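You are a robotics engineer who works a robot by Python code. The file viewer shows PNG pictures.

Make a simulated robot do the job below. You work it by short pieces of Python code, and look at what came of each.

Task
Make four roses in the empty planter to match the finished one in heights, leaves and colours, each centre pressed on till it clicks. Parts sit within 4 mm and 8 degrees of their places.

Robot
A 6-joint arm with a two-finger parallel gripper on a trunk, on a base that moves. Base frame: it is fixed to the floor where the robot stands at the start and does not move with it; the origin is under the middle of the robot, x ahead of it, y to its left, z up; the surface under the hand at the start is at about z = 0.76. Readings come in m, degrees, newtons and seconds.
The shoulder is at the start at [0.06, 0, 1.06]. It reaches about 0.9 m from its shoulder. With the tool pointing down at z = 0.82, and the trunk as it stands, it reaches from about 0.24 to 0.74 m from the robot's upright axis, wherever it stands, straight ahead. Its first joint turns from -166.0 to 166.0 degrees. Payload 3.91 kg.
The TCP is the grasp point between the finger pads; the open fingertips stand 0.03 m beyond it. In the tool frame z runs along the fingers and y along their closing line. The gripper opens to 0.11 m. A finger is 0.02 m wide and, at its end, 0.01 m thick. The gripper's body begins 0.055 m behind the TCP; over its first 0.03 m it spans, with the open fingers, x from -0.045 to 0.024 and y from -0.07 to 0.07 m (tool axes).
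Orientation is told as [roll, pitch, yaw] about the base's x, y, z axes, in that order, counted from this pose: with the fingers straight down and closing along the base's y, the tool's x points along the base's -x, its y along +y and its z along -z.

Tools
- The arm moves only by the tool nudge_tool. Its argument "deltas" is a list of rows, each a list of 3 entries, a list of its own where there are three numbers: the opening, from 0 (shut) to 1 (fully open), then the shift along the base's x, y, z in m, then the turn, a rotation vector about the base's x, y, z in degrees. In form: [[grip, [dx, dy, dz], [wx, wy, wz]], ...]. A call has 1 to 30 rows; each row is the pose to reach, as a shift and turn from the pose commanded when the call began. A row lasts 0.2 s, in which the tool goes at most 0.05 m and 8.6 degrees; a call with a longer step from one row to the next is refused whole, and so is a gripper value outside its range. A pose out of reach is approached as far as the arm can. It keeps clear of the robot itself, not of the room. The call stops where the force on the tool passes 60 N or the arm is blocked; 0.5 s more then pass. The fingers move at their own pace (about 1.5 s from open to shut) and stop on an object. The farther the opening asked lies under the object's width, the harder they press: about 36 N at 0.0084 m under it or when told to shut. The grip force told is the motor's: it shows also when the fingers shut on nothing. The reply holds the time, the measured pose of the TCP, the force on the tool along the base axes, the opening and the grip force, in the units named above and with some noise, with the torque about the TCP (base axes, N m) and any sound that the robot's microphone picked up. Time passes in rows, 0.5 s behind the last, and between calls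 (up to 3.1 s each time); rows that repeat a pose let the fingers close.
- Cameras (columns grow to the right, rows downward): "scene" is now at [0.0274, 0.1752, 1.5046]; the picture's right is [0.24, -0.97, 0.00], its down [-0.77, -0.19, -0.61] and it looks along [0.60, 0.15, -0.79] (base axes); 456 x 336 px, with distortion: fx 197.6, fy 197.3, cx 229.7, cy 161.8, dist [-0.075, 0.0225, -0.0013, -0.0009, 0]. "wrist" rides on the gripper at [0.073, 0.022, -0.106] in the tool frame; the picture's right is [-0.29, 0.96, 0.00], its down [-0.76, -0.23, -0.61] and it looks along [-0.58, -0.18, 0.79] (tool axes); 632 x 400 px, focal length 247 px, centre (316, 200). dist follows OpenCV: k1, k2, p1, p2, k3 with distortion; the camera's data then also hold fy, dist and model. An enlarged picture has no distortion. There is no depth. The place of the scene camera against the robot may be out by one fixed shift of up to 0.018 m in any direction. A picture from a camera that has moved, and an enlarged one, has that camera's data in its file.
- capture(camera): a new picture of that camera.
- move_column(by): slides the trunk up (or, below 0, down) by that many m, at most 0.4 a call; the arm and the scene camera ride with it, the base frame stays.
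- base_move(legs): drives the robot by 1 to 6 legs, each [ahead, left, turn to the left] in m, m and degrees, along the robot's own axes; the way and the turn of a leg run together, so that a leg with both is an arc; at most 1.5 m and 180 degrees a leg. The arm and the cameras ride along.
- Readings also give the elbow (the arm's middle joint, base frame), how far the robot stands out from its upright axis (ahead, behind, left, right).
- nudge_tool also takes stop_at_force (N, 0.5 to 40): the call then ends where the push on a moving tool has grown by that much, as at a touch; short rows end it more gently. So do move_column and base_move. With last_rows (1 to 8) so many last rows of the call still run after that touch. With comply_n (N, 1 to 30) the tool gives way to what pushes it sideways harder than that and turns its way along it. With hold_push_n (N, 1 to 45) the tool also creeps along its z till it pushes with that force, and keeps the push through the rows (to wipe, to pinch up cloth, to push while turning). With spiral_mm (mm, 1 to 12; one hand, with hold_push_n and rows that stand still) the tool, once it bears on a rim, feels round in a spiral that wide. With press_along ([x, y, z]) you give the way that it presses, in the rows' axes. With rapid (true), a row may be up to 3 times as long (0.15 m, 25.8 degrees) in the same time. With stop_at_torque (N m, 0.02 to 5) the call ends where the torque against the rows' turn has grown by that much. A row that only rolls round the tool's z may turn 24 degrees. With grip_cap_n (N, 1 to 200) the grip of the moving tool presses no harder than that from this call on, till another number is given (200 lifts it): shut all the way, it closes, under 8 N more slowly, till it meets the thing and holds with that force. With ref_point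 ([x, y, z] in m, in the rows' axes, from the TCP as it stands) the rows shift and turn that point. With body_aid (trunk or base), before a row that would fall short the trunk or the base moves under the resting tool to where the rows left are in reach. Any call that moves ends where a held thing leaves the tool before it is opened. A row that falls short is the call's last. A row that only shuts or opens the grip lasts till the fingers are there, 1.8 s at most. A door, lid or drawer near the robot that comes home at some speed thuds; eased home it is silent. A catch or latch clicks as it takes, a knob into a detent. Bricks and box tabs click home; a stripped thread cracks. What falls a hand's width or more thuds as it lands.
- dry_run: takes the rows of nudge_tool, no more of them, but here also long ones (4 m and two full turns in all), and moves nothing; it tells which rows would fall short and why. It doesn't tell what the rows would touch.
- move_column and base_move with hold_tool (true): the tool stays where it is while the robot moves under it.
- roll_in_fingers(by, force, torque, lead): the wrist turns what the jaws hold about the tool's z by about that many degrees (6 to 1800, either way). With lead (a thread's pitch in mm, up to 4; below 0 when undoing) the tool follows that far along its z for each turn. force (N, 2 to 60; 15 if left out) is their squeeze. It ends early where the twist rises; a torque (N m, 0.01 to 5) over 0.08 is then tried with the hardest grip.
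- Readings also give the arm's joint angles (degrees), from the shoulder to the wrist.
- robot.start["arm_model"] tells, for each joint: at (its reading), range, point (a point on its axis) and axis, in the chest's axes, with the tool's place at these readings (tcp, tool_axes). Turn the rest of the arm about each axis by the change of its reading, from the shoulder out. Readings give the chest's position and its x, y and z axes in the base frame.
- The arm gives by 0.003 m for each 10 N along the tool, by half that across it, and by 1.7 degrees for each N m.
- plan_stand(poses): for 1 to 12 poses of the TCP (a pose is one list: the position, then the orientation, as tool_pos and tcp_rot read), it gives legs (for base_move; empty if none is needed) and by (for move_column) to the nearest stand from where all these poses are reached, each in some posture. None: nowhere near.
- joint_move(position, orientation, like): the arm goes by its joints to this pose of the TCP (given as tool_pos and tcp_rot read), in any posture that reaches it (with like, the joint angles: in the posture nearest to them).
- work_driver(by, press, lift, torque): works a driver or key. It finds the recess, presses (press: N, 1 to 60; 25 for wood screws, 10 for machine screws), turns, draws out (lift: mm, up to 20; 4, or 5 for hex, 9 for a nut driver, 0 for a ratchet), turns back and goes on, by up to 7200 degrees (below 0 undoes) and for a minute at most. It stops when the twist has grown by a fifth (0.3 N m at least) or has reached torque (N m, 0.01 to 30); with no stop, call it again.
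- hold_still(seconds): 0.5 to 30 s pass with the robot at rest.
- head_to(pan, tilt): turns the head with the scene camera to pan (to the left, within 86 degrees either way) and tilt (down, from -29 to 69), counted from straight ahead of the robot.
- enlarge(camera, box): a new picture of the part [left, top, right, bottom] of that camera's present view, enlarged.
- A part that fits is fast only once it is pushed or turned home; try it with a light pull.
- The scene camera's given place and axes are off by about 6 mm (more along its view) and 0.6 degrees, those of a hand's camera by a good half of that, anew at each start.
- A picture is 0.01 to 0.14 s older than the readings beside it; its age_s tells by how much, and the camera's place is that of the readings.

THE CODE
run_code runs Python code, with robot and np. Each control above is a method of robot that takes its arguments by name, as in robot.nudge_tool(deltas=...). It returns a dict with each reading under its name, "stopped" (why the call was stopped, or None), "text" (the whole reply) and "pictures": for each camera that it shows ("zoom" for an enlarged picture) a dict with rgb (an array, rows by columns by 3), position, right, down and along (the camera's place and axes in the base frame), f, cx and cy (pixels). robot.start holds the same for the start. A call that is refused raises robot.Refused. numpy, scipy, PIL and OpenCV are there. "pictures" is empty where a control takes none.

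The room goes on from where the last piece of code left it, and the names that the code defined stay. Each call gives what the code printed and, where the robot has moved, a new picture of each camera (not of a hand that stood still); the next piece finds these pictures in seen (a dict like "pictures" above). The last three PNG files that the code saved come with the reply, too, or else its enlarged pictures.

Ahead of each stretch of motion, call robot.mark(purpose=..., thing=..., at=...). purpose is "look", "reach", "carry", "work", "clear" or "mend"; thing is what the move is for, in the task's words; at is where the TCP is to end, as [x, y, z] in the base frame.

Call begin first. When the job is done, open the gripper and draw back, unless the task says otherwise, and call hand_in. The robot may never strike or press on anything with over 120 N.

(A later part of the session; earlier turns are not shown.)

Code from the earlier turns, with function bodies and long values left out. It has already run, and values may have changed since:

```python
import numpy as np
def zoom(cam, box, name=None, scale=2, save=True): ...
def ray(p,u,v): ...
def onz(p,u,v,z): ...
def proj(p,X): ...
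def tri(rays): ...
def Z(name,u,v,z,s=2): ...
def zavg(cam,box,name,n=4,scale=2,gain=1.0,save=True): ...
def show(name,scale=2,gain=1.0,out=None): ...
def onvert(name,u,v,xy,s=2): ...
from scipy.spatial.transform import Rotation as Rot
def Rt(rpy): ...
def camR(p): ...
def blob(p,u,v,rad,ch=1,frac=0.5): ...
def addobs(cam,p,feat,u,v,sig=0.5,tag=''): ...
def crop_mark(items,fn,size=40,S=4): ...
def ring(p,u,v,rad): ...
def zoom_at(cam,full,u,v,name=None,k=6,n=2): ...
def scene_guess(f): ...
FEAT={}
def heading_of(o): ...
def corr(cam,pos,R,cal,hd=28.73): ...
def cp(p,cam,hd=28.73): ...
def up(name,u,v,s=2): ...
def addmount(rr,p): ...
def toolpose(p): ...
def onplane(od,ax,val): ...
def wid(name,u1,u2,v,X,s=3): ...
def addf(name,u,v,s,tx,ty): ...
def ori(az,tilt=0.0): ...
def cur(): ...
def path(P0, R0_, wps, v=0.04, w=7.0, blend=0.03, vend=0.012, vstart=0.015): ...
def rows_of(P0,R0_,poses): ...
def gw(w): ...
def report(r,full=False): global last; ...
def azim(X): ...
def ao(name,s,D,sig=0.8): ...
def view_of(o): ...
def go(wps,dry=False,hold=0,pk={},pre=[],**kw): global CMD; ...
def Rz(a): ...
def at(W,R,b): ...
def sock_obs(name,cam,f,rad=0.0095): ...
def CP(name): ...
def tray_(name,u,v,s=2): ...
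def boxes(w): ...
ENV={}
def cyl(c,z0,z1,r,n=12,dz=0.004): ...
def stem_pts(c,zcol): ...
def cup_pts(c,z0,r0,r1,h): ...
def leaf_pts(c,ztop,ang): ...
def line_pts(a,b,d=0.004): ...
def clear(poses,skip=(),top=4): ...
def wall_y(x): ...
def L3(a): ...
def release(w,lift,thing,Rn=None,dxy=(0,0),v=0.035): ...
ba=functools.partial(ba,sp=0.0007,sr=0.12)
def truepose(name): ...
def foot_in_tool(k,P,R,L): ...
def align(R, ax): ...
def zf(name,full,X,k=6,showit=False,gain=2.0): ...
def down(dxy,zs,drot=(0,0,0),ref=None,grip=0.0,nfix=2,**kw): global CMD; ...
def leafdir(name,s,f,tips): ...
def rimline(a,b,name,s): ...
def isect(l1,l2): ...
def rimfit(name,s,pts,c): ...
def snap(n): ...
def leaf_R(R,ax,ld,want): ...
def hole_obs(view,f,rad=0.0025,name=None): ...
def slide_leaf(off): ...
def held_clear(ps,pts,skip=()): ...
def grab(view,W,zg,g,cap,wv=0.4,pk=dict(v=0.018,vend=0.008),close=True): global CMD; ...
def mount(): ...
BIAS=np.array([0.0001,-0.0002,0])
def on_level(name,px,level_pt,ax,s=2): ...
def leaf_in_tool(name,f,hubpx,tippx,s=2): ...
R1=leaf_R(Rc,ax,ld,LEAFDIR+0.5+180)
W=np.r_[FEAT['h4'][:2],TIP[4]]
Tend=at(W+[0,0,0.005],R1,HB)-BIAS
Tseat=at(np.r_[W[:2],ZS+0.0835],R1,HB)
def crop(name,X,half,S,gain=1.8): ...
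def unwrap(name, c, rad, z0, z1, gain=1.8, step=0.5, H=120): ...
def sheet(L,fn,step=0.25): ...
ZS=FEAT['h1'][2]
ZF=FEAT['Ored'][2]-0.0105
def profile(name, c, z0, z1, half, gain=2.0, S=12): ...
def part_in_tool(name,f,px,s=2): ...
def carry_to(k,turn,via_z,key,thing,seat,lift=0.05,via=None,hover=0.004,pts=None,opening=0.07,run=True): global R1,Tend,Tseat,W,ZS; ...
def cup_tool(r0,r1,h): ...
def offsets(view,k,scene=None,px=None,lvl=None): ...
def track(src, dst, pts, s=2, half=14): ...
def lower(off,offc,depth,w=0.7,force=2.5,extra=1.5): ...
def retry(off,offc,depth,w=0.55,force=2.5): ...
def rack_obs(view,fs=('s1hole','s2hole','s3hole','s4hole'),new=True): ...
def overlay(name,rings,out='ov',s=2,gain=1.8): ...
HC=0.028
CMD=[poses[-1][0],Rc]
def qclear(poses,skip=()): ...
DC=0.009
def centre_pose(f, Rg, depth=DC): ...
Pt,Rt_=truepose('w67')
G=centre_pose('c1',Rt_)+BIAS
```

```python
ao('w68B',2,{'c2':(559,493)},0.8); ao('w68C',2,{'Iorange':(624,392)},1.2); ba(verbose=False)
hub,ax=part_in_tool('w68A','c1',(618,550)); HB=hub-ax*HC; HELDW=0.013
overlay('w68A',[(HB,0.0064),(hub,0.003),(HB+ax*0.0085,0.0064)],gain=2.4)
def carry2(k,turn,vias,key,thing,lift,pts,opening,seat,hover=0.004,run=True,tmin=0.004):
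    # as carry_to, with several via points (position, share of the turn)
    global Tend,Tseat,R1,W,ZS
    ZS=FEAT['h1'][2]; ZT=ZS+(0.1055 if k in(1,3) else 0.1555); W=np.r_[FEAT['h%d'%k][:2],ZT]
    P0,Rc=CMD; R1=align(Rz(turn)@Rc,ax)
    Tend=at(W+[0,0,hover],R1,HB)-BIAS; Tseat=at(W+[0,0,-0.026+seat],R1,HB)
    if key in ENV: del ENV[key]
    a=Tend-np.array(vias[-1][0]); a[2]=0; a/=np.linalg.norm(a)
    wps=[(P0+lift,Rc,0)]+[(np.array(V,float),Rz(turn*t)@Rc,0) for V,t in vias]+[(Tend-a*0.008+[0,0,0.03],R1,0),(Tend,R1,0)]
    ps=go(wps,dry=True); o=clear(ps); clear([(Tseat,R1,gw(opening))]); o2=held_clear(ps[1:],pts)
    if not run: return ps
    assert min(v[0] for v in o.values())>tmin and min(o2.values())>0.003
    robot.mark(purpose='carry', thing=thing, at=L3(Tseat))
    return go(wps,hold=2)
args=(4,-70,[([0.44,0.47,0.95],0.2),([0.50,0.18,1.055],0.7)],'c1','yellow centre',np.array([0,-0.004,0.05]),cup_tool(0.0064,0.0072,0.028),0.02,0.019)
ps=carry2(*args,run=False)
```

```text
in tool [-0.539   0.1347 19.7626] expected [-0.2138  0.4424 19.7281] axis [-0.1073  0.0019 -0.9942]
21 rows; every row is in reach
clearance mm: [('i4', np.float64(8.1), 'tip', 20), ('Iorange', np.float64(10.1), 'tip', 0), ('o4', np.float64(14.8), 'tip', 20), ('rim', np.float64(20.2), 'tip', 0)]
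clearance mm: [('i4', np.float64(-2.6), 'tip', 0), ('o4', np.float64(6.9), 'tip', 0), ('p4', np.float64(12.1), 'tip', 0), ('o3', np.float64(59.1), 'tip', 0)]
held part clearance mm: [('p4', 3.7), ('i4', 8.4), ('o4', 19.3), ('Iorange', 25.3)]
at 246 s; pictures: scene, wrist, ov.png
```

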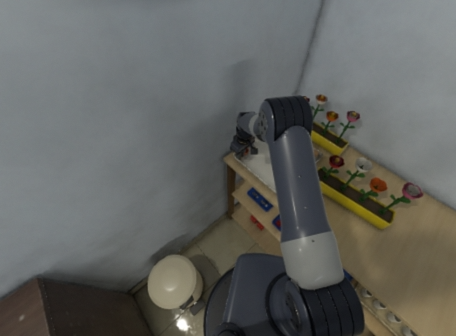

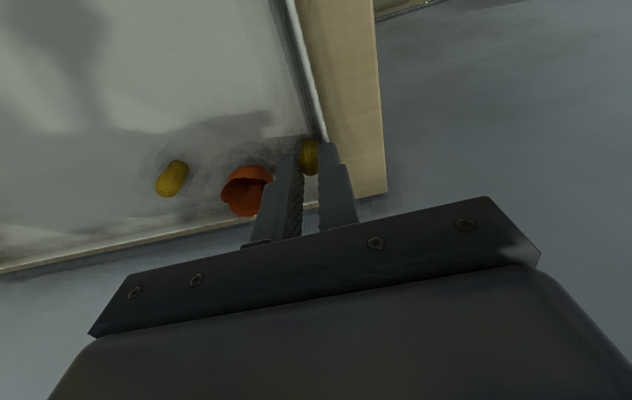

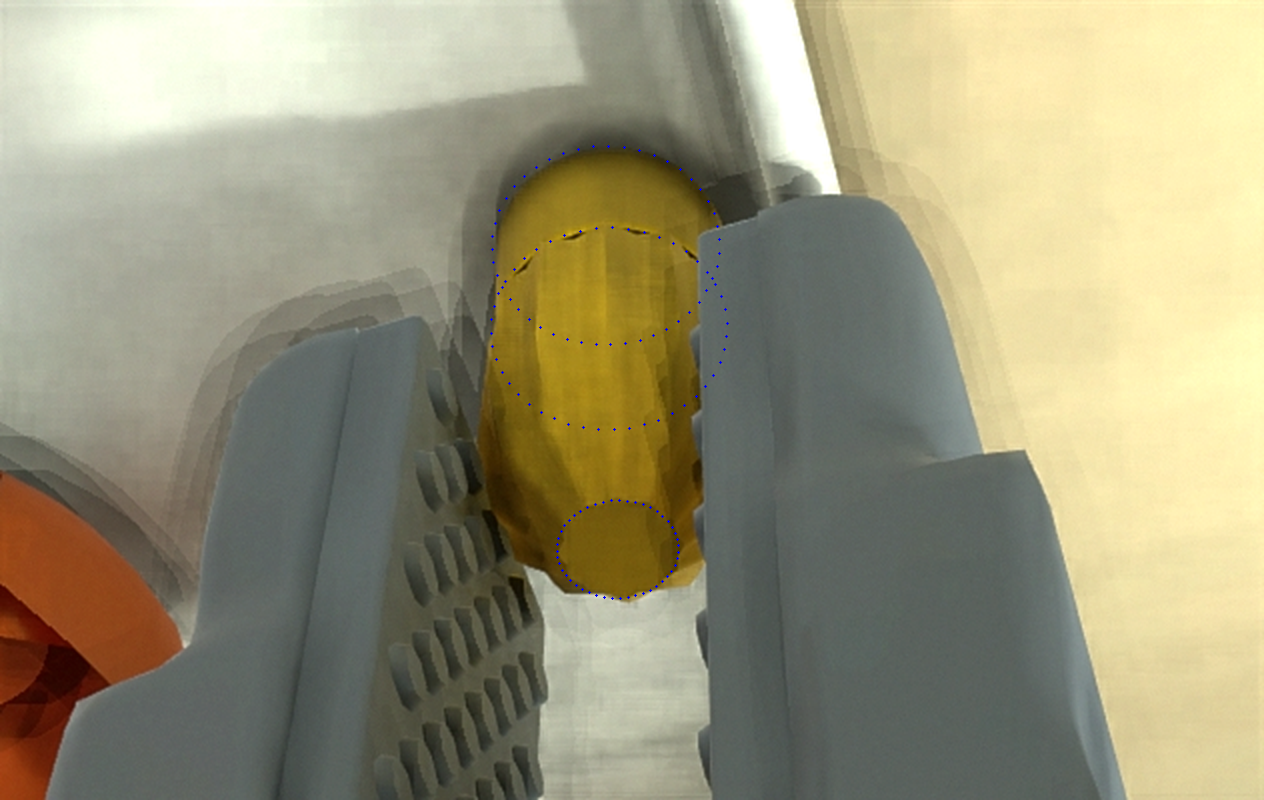

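```python
r=carry2(*args)
snap(69)
zf('w69A','w69',FEAT['p4tip']+[0,0,0.004],k=6,showit=False,gain=2.2)
overlay('w69A',[(HB,0.0064),(hub,0.003)],gain=2.2)
zf('w69F','w69',(FEAT['h4']+FEAT['h3'])/2,k=4,showit=True,gain=2.2)
zf('w69I','w69',FEAT['p2tip']-[0,0,0.02],k=3,showit=True,gain=2.2)
for n,f in (('w69F','h4'),('w69F','h3'),('w69F','p3tip'),('w69I','h2'),('w69I','p2tip')): print(f,(proj(CP(n),FEAT[f])[0]*2+0.5).round(1))
```

```text
21 rows; every row is in reach
clearance mm: [('i4', np.float64(8.1), 'tip', 20), ('Iorange', np.float64(10.1), 'tip', 0), ('o4', np.float64(14.8), 'tip', 20), ('rim', np.float64(20.2), 'tip', 0)]
clearance mm: [('i4', np.float64(-2.6), 'tip', 0), ('o4', np.float64(6.9), 'tip', 0), ('p4', np.float64(12.1), 'tip', 0), ('o3', np.float64(59.1), 'tip', 0)]
held part clearance mm: [('p4', 3.7), ('i4', 8.4), ('o4', 19.3), ('Iorange', 25.3)]
t: 251.2 | tool_pos: [0.564, -0.0043, 1.0245] | tcp_rot: [-0.1, -6.4, 16.9] | ft_force: [0.0, 0.7, 0.0] | mean force: [0.09, 0.19, -0.19] | moment: [-0.01, 0.01, -0.01] | width: 0.0128 | gripper_force: 13.9 | joint angles: [42.2, 34.0, 0.0, 77.5, 3.5, 63.0, -31.9] | joints allow a turn about the tool's z of: [200.0, -140.0]
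  pose [ 0.5644 -0.0051  1.0231] [-0.07 -6.43 16.98] stopped: None
  err mm [ 1.09 -2.14 -0.91] deg [-0.1  -0.31 -0.03] 23 rows
h4 [352.  411.1]
h3 [915.6 391.3]
p3tip [1132.   698.6]
h2 [178.3  74.7]
p2tip [740.7 476.7]
at 251 s; pictures: scene, wrist, ov.png, w69F.png, w69I.png
```

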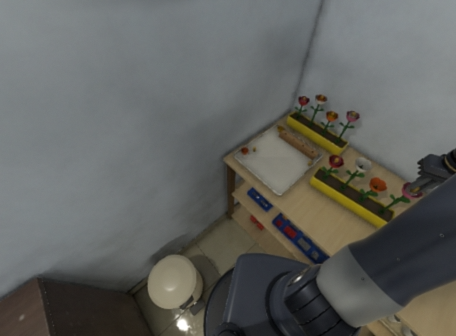

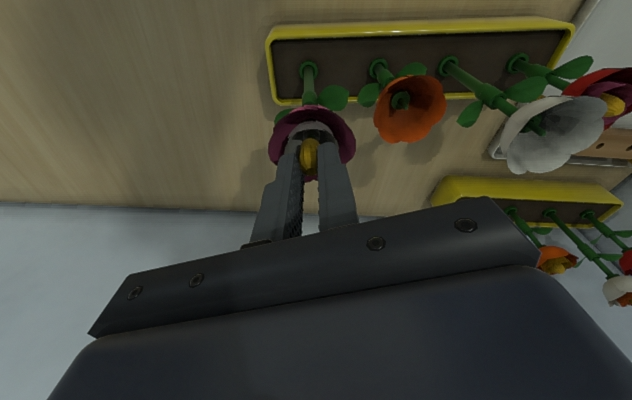

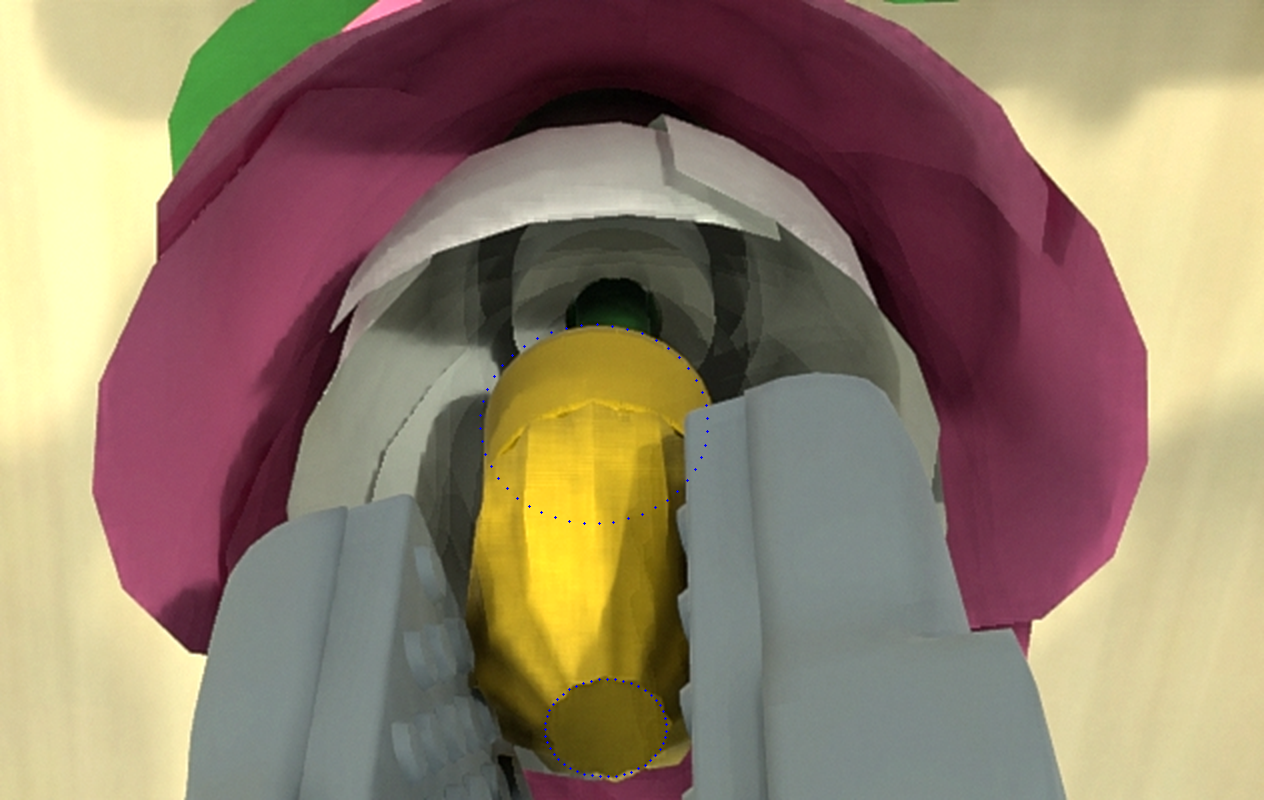

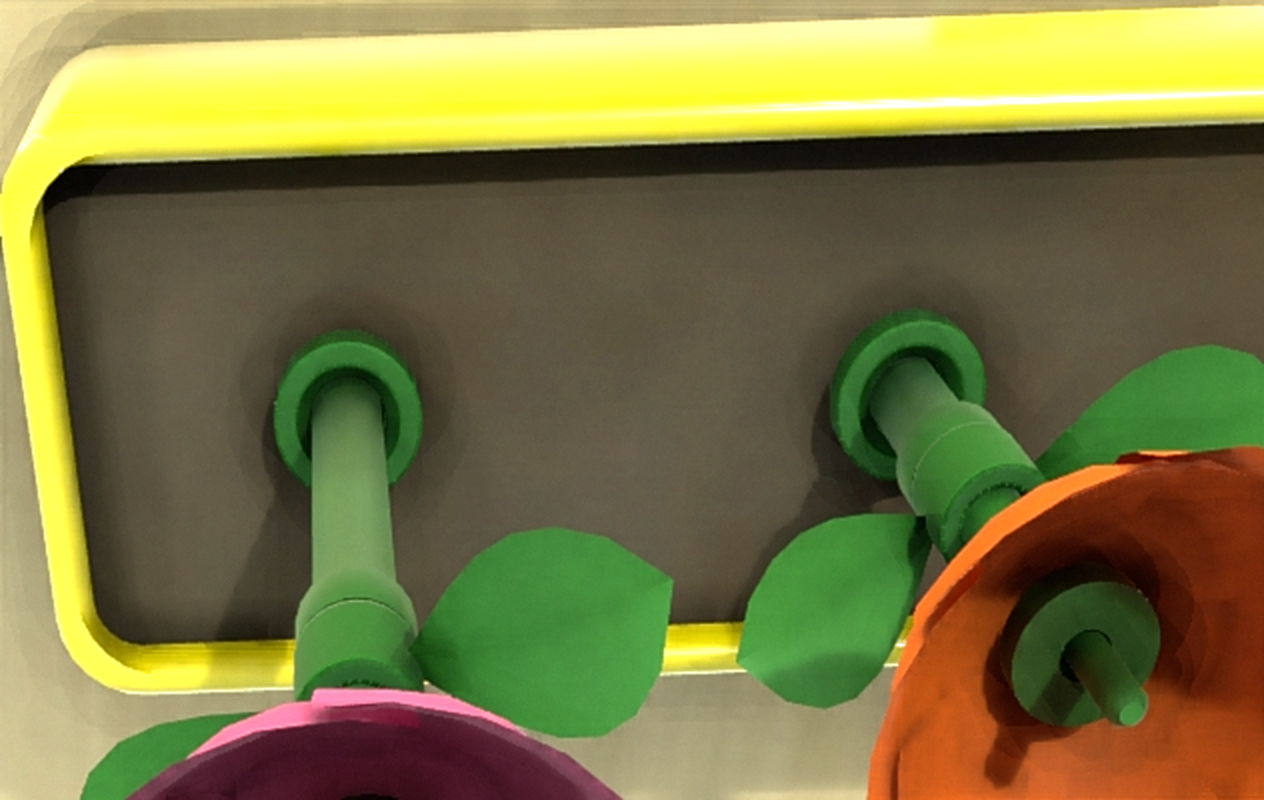

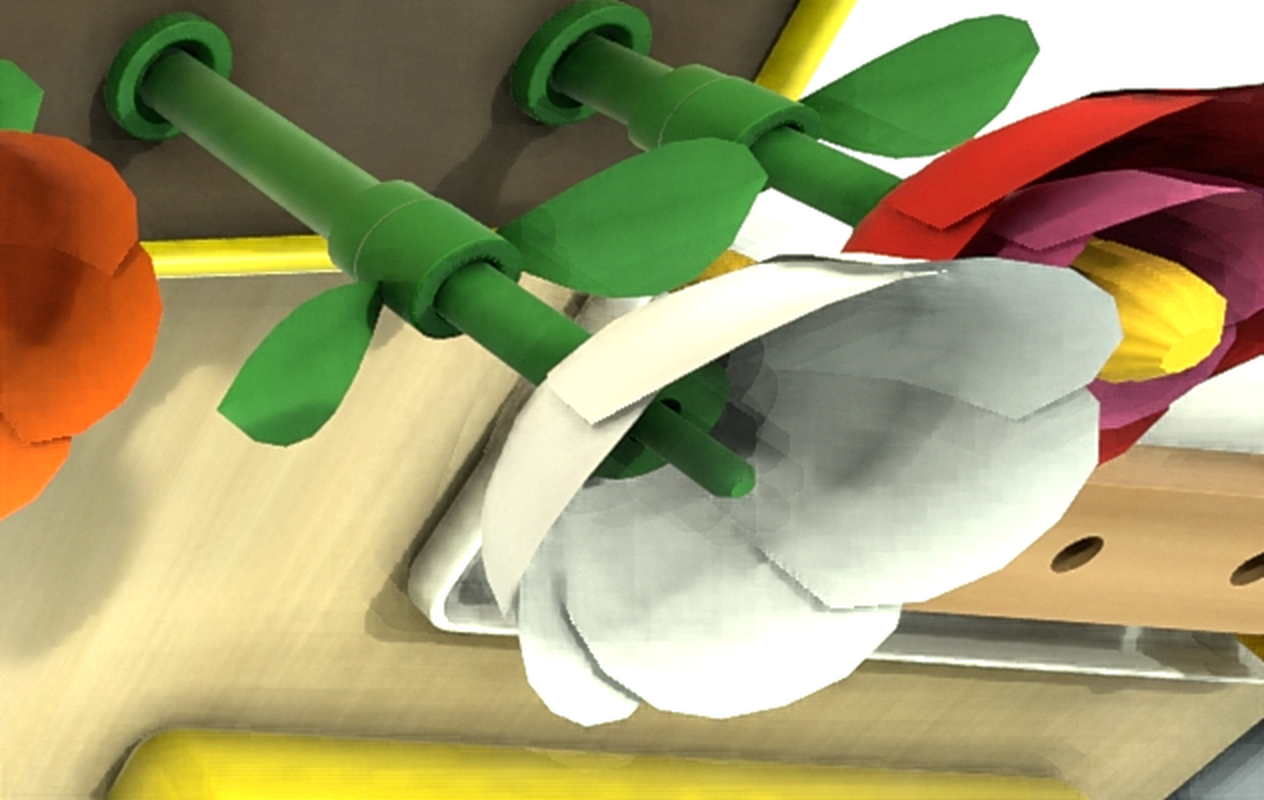

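```python
ao('w69F',2,{'h4':(348.5,416),'h3':(911,400),'p3tip':(1126,706)},1.0); ao('w69I',2,{'h2':(173,80),'h1':(589,66),'p2tip':(733,480),'s4hole':(1077,554)},1.0)
ba(verbose=False)
off,offc=offsets('w69',4)
for z in (0.1465,0.1475): print('tip at hub level',Z('w69A',613,317,ZS+z,2))
Pt,Rt_=truepose('w69'); print('HB',Pt+Rt_@HB,[FEAT[f] for f in('h4','p4sh','p4tip')])
print('rose 1 centre top',(onvert('w69I',1192,346,FEAT['p1tip'][:2],2)[0]-ZS)*1e3)
```

```text
true-cmd [ 1.04 -1.08 -1.16] offset seen [ 0.98 -0.83  3.22] commanded [-0.04  0.28  4.38]
tip at hub level [ 0.5667 -0.0021  0.9634]
tip at hub level [ 0.5661 -0.0021  0.9644]
HB [ 0.5669 -0.0033  0.9752] [array([ 0.5658, -0.0024,  0.8168]), array([ 0.5661, -0.0027,  0.9457]), array([ 0.5658, -0.0024,  0.97  ])]
rose 1 centre top 124.10120263803748
at 251 s; pictures: none, as the robot has not moved
```

```python
off[:2]=[0.0007,-0.001]
r=lower(off,offc,8.0,w=0.62,force=3.0,extra=0.5)
snap(70)
zf('w70A','w70',FEAT['p4tip']+[0,0,0.008],k=6,showit=False,gain=2.2)
overlay('w70A',[(HB,0.0064),(hub,0.003)],gain=2.2)
zf('s70A','s70',FEAT['p4tip'],k=6,showit=True,gain=1.8)
```

```text
t: 253.4 | tool_pos: [0.5635, -0.0038, 1.014] | tcp_rot: [-0.1, -6.4, 16.9] | ft_force: [0.4, -0.4, 0.9] | moment: [-0.02, 0.0, -0.02] | width: 0.0128 | gripper_force: 13.9 | joint angles: [42.0, 34.6, 0.0, 78.3, 3.5, 61.5, -31.8] | joints allow a turn about the tool's z of: [200.0, -140.0] | stopped in row 7: the force on the tool changed by as much as was asked; the commanded pose now lies on the row's line, as far along as the tool got
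  pose [ 0.564  -0.0019  1.0131] [-0.08 -6.44 16.88] stopped: stopped in row 7: the force on the tool changed by as much as was asked; the commanded pose now lies on the row's line, as far along as the tool got
  err mm [1.14 0.59 1.28] deg [-0.1  -0.32 -0.13] 7 rows
part bottom above socket top, mm 148.62676335957903 [ 0.5668 -0.001   0.9655]
at 253 s; pictures: scene, wrist, ov.png, s70A.png
```

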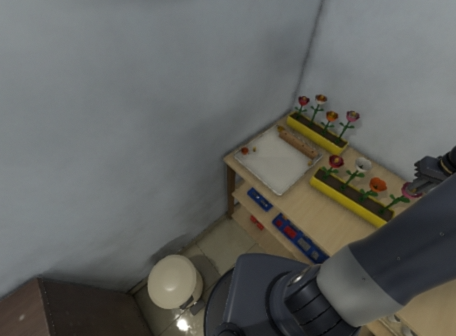

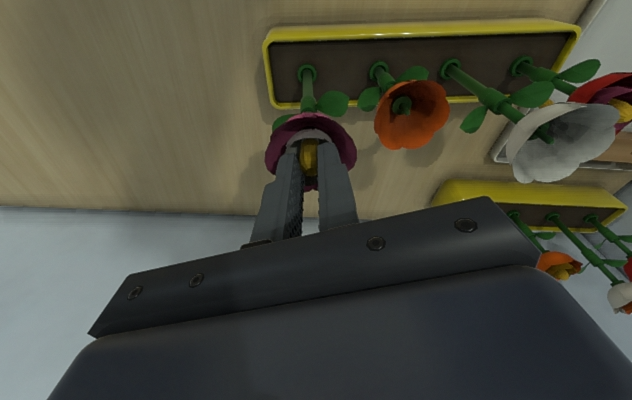

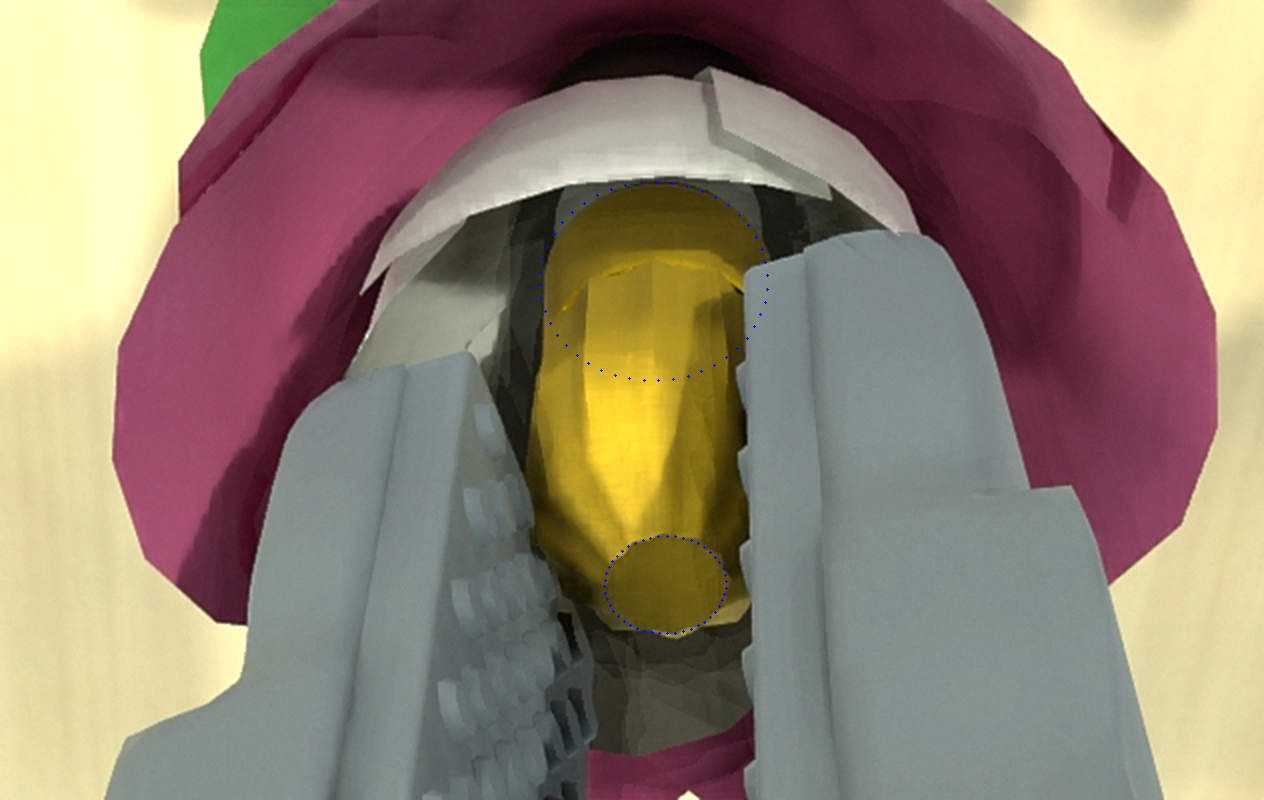

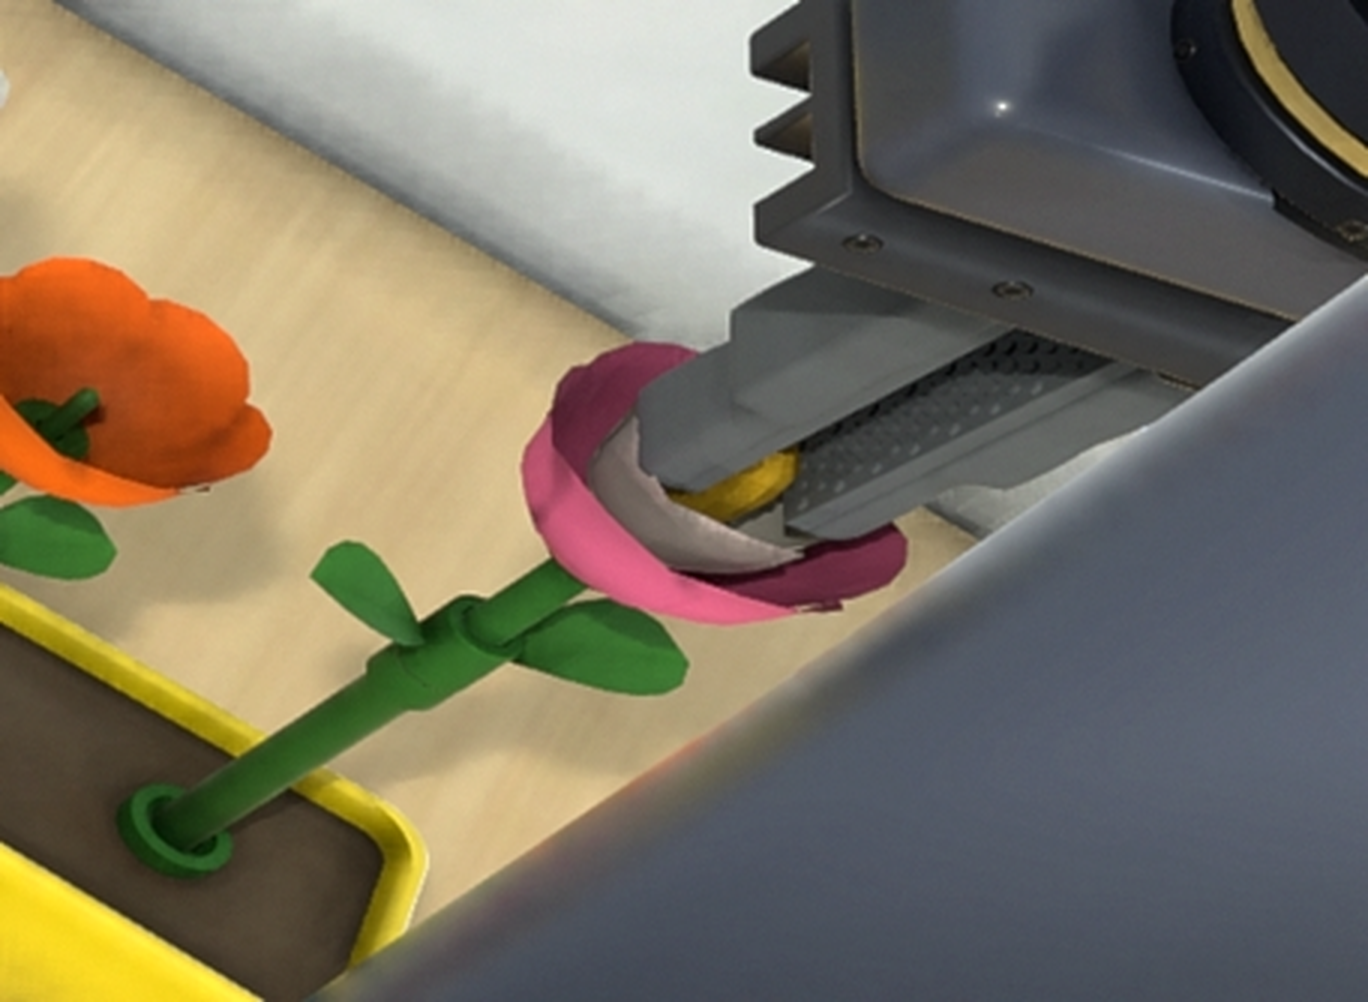

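```python
def over_top(k,az,gap=0.0042):
    global CMD
    P0,Rc=CMD; g=gw(0.020); ft=np.array([0,0,0.0296]); Rn=ori(az,0)
    top=np.r_[np.mean([FEAT[f][:2] for f in ('h%d'%k,'p%dsh'%k,'p%dtip'%k)],0),ZS+(0.1267 if k in(1,3) else 0.1767)]
    F0=P0+Rc@ft; F1=top+[0,0,gap]-BIAS-[0.0005,0,0]
    dR=Rot.from_matrix(Rn@Rc.T).as_rotvec(); poses=[(P0,Rc,g)]
    for tz,tr in ((0.27,0.1),(0.7,0.5),(1,1)):
        R=Rot.from_rotvec(dR*tr).as_matrix()@Rc; F=F0+(F1-F0)*[tr,tr,tz]; poses.append((F-R@ft,R,g))
    poses+=[poses[-1],(poses[-1][0],Rn,0.0)]
    print('fingertip shift mm',(F1-F0)*1e3)
    robot.mark(purpose='work',thing='yellow centre',at=L3(poses[-1][0]-[0,0,gap]))
    r=robot.nudge_tool(deltas=rows_of(P0,Rc,poses)); CMD=[poses[-1][0],Rn]; report(r); return r
r=over_top(4,17)
snap(71)
zf('w71A','w71',FEAT['p4tip']+[0,0,0.012],k=6,showit=True,gain=2.2)
zf('s71A','s71',FEAT['p4tip'],k=6,showit=True,gain=1.8)
```

```text
fingertip shift mm [-0.5745 -0.8366 14.1249]
t: 256.1 | tool_pos: [0.5656, -0.003, 1.029] | tcp_rot: [-0.2, 0.1, 16.9] | ft_force: [1.1, -0.3, -0.2] | mean force: [0.0, 0.15, 0.11] | moment: [0.02, -0.03, 0.03] | width: 0.0 | gripper_force: 0.0 | joint angles: [40.6, 36.7, 0.0, 72.0, -0.2, 71.2, -28.8] | joints allow a turn about the tool's z of: [200.0, -140.0]
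  pose [ 0.5659 -0.0024  1.0279] [-0.18  0.12 17.02] stopped: None
at 256 s; pictures: scene, wrist, w71A.png, s71A.png
```

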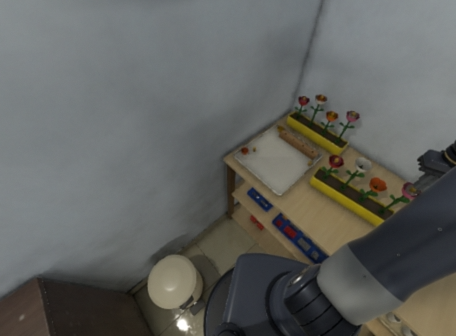

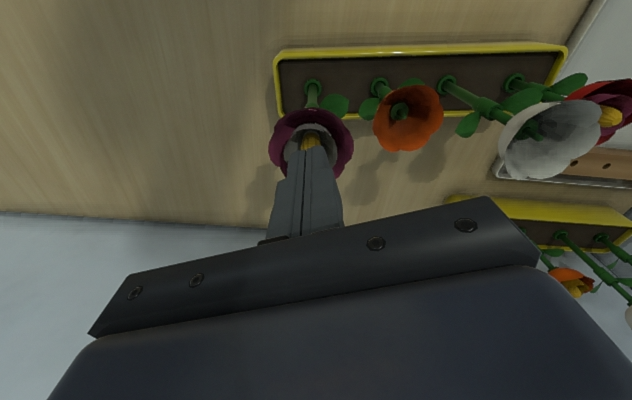

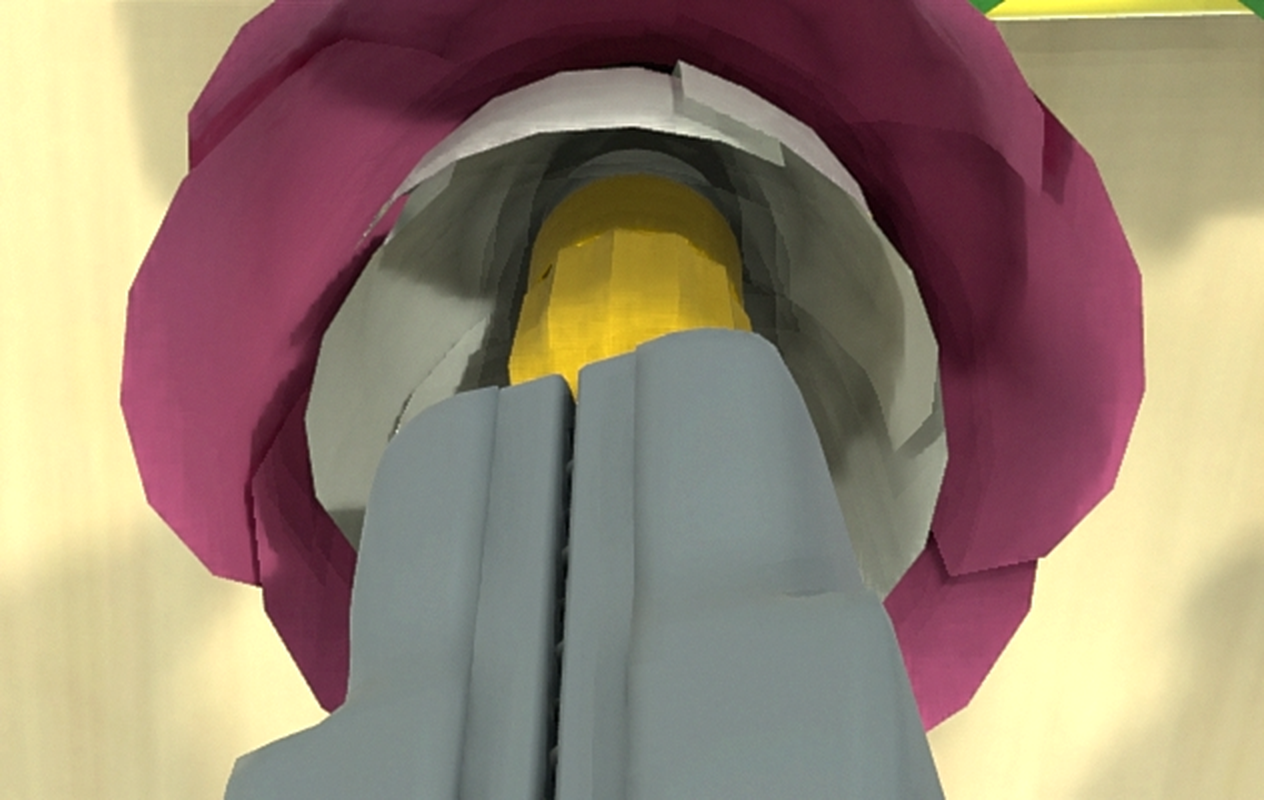

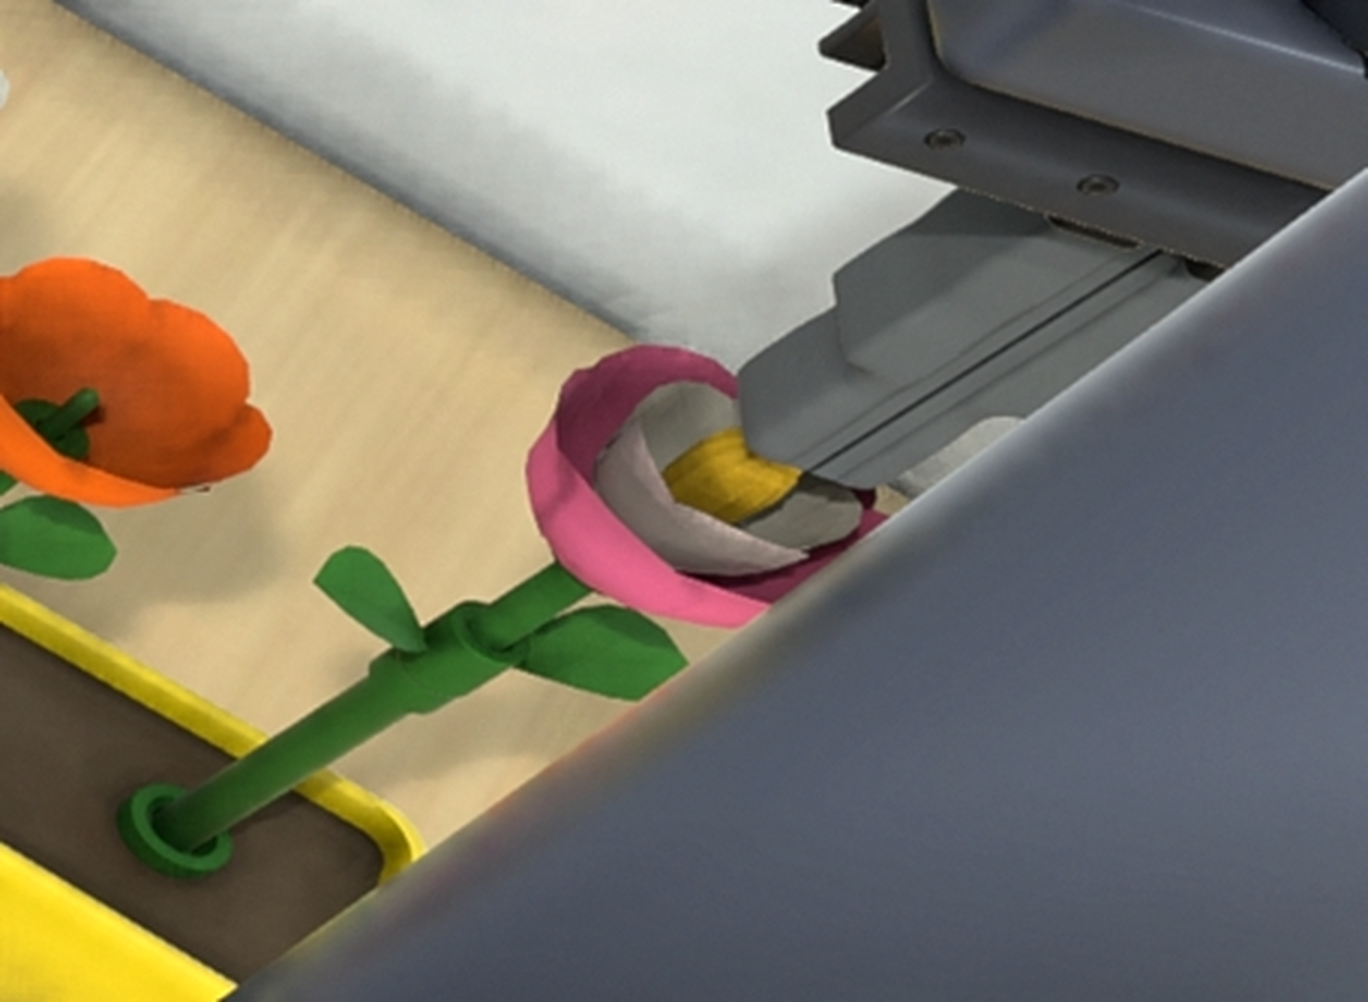

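```python
r=down((0,0.0005),-np.array([2.5,4.5,6,7.5,9,10.5,12,13])*1e-3,stop_at_force=18)
print(r.get('heard'))
```

```text
t: 257.9 | tool_pos: [0.5661, -0.0028, 1.0217] | tcp_rot: [-0.4, -0.3, 16.8] | ft_force: [0.0, 0.6, 15.7] | moment: [-0.06, -0.01, 0.02] | width: 0.0 | gripper_force: 0.1 | joint angles: [40.5, 37.0, 0.0, 72.7, -0.3, 69.9, -28.6] | joints allow a turn about the tool's z of: [200.0, -140.0] | heard: snap
  pose [ 0.5653 -0.0018  1.0215] [-0.55 -0.32 16.93] stopped: None
  err mm [-0.04 -0.02  7.12] deg [-0.43 -0.46 -0.07] 8 rows
snap
at 258 s; pictures: scene, wrist
```

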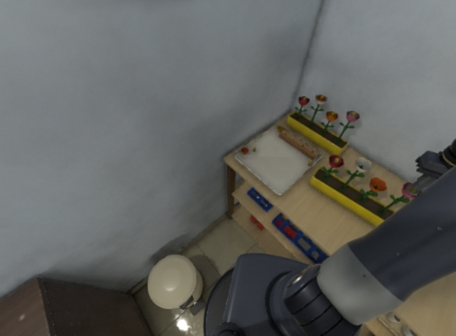

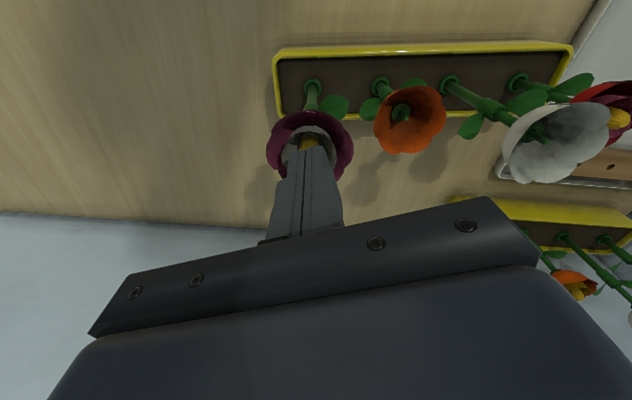

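```python
ENV['k4']=cyl(FEAT['h4'][:2],ZS+0.149,ZS+0.178,0.0072)
P0,Rc=CMD
robot.mark(purpose='clear',thing='yellow centre',at=L3(P0+[0,0,0.035]))
r=go([(P0+[0,0,0.015],Rc,0.0),(P0+[0,0,0.035],Rc,gw(0.02))],pk=dict(v=0.035,vstart=0.012,vend=0.03))
snap(72)
zf('w72A','w72',FEAT['p4tip']+[0,0,0.012],k=6,showit=True,gain=2.2)
def cup_pose(f,Rg,depth=0.008):   # fingertips' middle on the cup's axis, depth under its rim
    return at(np.r_[FEAT[f][:2],ZF+0.030-depth],Rg,[0,0,0.0296])-BIAS
print(ZF, FEAT['Iorange'], 'earlier depth', ZF+0.030-(0.8137-0.0296))
for az in (80,85,90):
    for tilt in (6,8,10,12):
        Rg=ori(az,tilt); G=cup_pose('Iorange',Rg)
        o=qclear([(G,Rg,gw(0.044))])
        print(az,tilt,[(k,round(float(v[0])*1e3,1),v[1]) for k,v in sorted(o.items(),key=lambda a:a[1][0])[:4]])
```

```text
t: 259.0 | tool_pos: [0.5658, -0.0019, 1.0491] | tcp_rot: [-0.1, 0.0, 16.9] | ft_force: [-0.4, -0.1, -0.1] | moment: [-0.01, 0.0, 0.01] | width: 0.02 | gripper_force: 0.1 | joint angles: [40.6, 35.2, 0.0, 70.4, 0.0, 74.3, -28.9] | joints allow a turn about the tool's z of: [200.0, -140.0]
  pose [ 0.5662 -0.0012  1.0494] [ 0.01 -0.13 16.88] stopped: None
  err mm [ 0.84  0.6  -0.04] deg [ 0.05 -0.12 -0.12] 3 rows
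0.7631542229813898 [0.4612 0.5989 0.7718] earlier depth 0.009054222981389803
80 6 [('Iorange', 3.5, 'tip'), ('wall', 9.4, 'body2'), ('c2', 12.1, 'tip'), ('rim', 15.5, 'tip')]
80 8 [('Iorange', 3.5, 'tip'), ('c2', 12.1, 'tip'), ('wall', 12.6, 'body'), ('rim', 15.7, 'tip')]
80 10 [('Iorange', 3.5, 'tip'), ('c2', 12.0, 'tip'), ('wall', 15.8, 'body'), ('rim', 16.0, 'tip')]
80 12 [('Iorange', 3.5, 'tip'), ('c2', 12.0, 'tip'), ('rim', 16.3, 'tip'), ('wall', 19.0, 'body')]
85 6 [('Iorange', 3.6, 'tip'), ('c2', 11.8, 'tip'), ('wall', 14.3, 'body'), ('rim', 17.7, 'tip')]
85 8 [('Iorange', 3.6, 'tip'), ('c2', 11.7, 'tip'), ('wall', 17.3, 'body'), ('rim', 17.9, 'tip')]
85 10 [('Iorange', 3.6, 'tip'), ('c2', 11.6, 'tip'), ('rim', 18.1, 'tip'), ('wall', 20.5, 'body')]
85 12 [('Iorange', 3.6, 'tip'), ('c2', 11.5, 'tip'), ('rim', 18.4, 'tip'), ('wall', 23.8, 'body')]
90 6 [('Iorange', 3.5, 'tip'), ('wall', 9.5, 'body2'), ('c2', 12.6, 'tip'), ('rim', 16.0, 'tip')]
90 8 [('Iorange', 3.5, 'tip'), ('c2', 12.4, 'tip'), ('wall', 12.6, 'body'), ('rim', 16.3, 'tip')]
90 10 [('Iorange', 3.5, 'tip'), ('c2', 12.2, 'tip'), ('wall', 15.8, 'body'), ('rim', 16.5, 'tip')]
90 12 [('Iorange', 3.5, 'tip'), ('c2', 12.0, 'tip'), ('rim', 16.8, 'tip'), ('wall', 19.0, 'body')]
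at 259 s; pictures: scene, wrist, w72A.png
```

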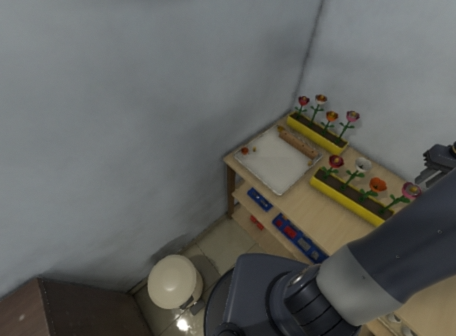

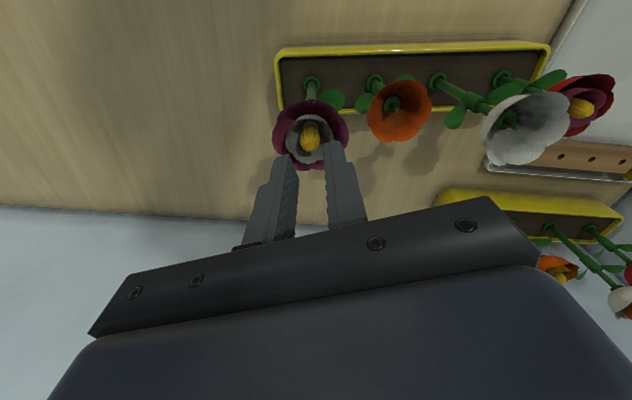

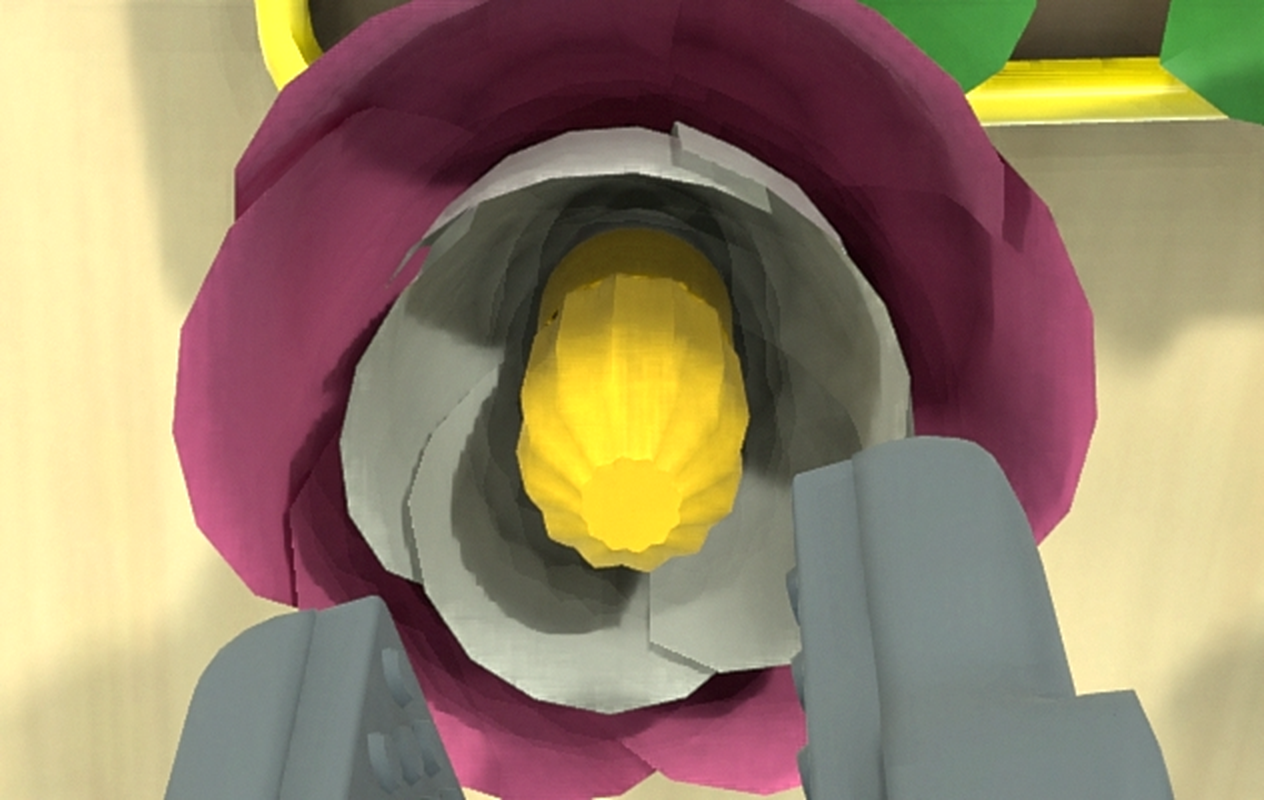

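```python
Rg=ori(85,8); DI=0.0085
G=cup_pose('Iorange',Rg,DI); H=G+[0,0,0.025]
wps=[(np.array([0.505,0.17,1.055]),ori(33,1),gw(0.035)),(np.array([0.465,0.47,0.94]),ori(72,6),gw(0.046)),(H+[0,-0.008,0.03],Rg,gw(0.046)),(H,Rg,gw(0.046))]
ps=go(wps,dry=True); o=clear(ps); clear([(G,Rg,gw(0.044))])
assert min(v[0] for v in o.values())>0.012
robot.mark(purpose='reach',thing='orange inner petals',at=L3(G))
r=go(wps,hold=1)
snap(73)
zf('w73A','w73',FEAT['Iorange'],k=4,showit=True,gain=2.4)
zf('w73B','w73',FEAT['c2']-[0,0,0.008],k=6,showit=True,gain=2.0)
zf('w73C','w73',FEAT['Iyellow']+[0,0,0.01],k=6,showit=True,gain=2.0)
for n,f in (('w73A','Iorange'),('w73B','c2'),('w73C','Iyellow')): print(f,(proj(CP(n),FEAT[f])[0]*2+0.5).round(1))
```

```text
20 rows; every row is in reach
clearance mm: [('Iorange', np.float64(15.2), 'tip', 19), ('wall', np.float64(17.3), 'body', 19), ('c2', np.float64(20.3), 'tip', 19), ('k4', np.float64(25.0), 'tip', 0)]
clearance mm: [('Iorange', np.float64(3.6), 'tip', 0), ('c2', np.float64(11.7), 'tip', 0), ('wall', np.float64(17.3), 'body', 0), ('rim', np.float64(17.6), 'tip', 0)]
t: 264.3 | tool_pos: [0.4603, 0.5938, 0.8391] | tcp_rot: [-0.3, -8.0, 84.7] | ft_force: [0.0, -0.5, -0.6] | moment: [0.02, -0.01, 0.03] | width: 0.0461 | gripper_force: 0.0 | joint angles: [-21.8, 66.3, 0.0, 52.9, 5.3, 54.0, -37.1] | joints allow a turn about the tool's z of: [210.0, -130.0]
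  pose [0.4594 0.5952 0.8393] [-0.34 -7.96 84.75] stopped: None
  err mm [-1.3   0.23  0.32] deg [-0.07 -0.33 -0.29] 21 rows
Iorange [636.2 403.7]
c2 [602.1 480.7]
Iyellow [312.3 302.6]
at 264 s; pictures: scene, wrist, w73A.png, w73B.png, w73C.png
```

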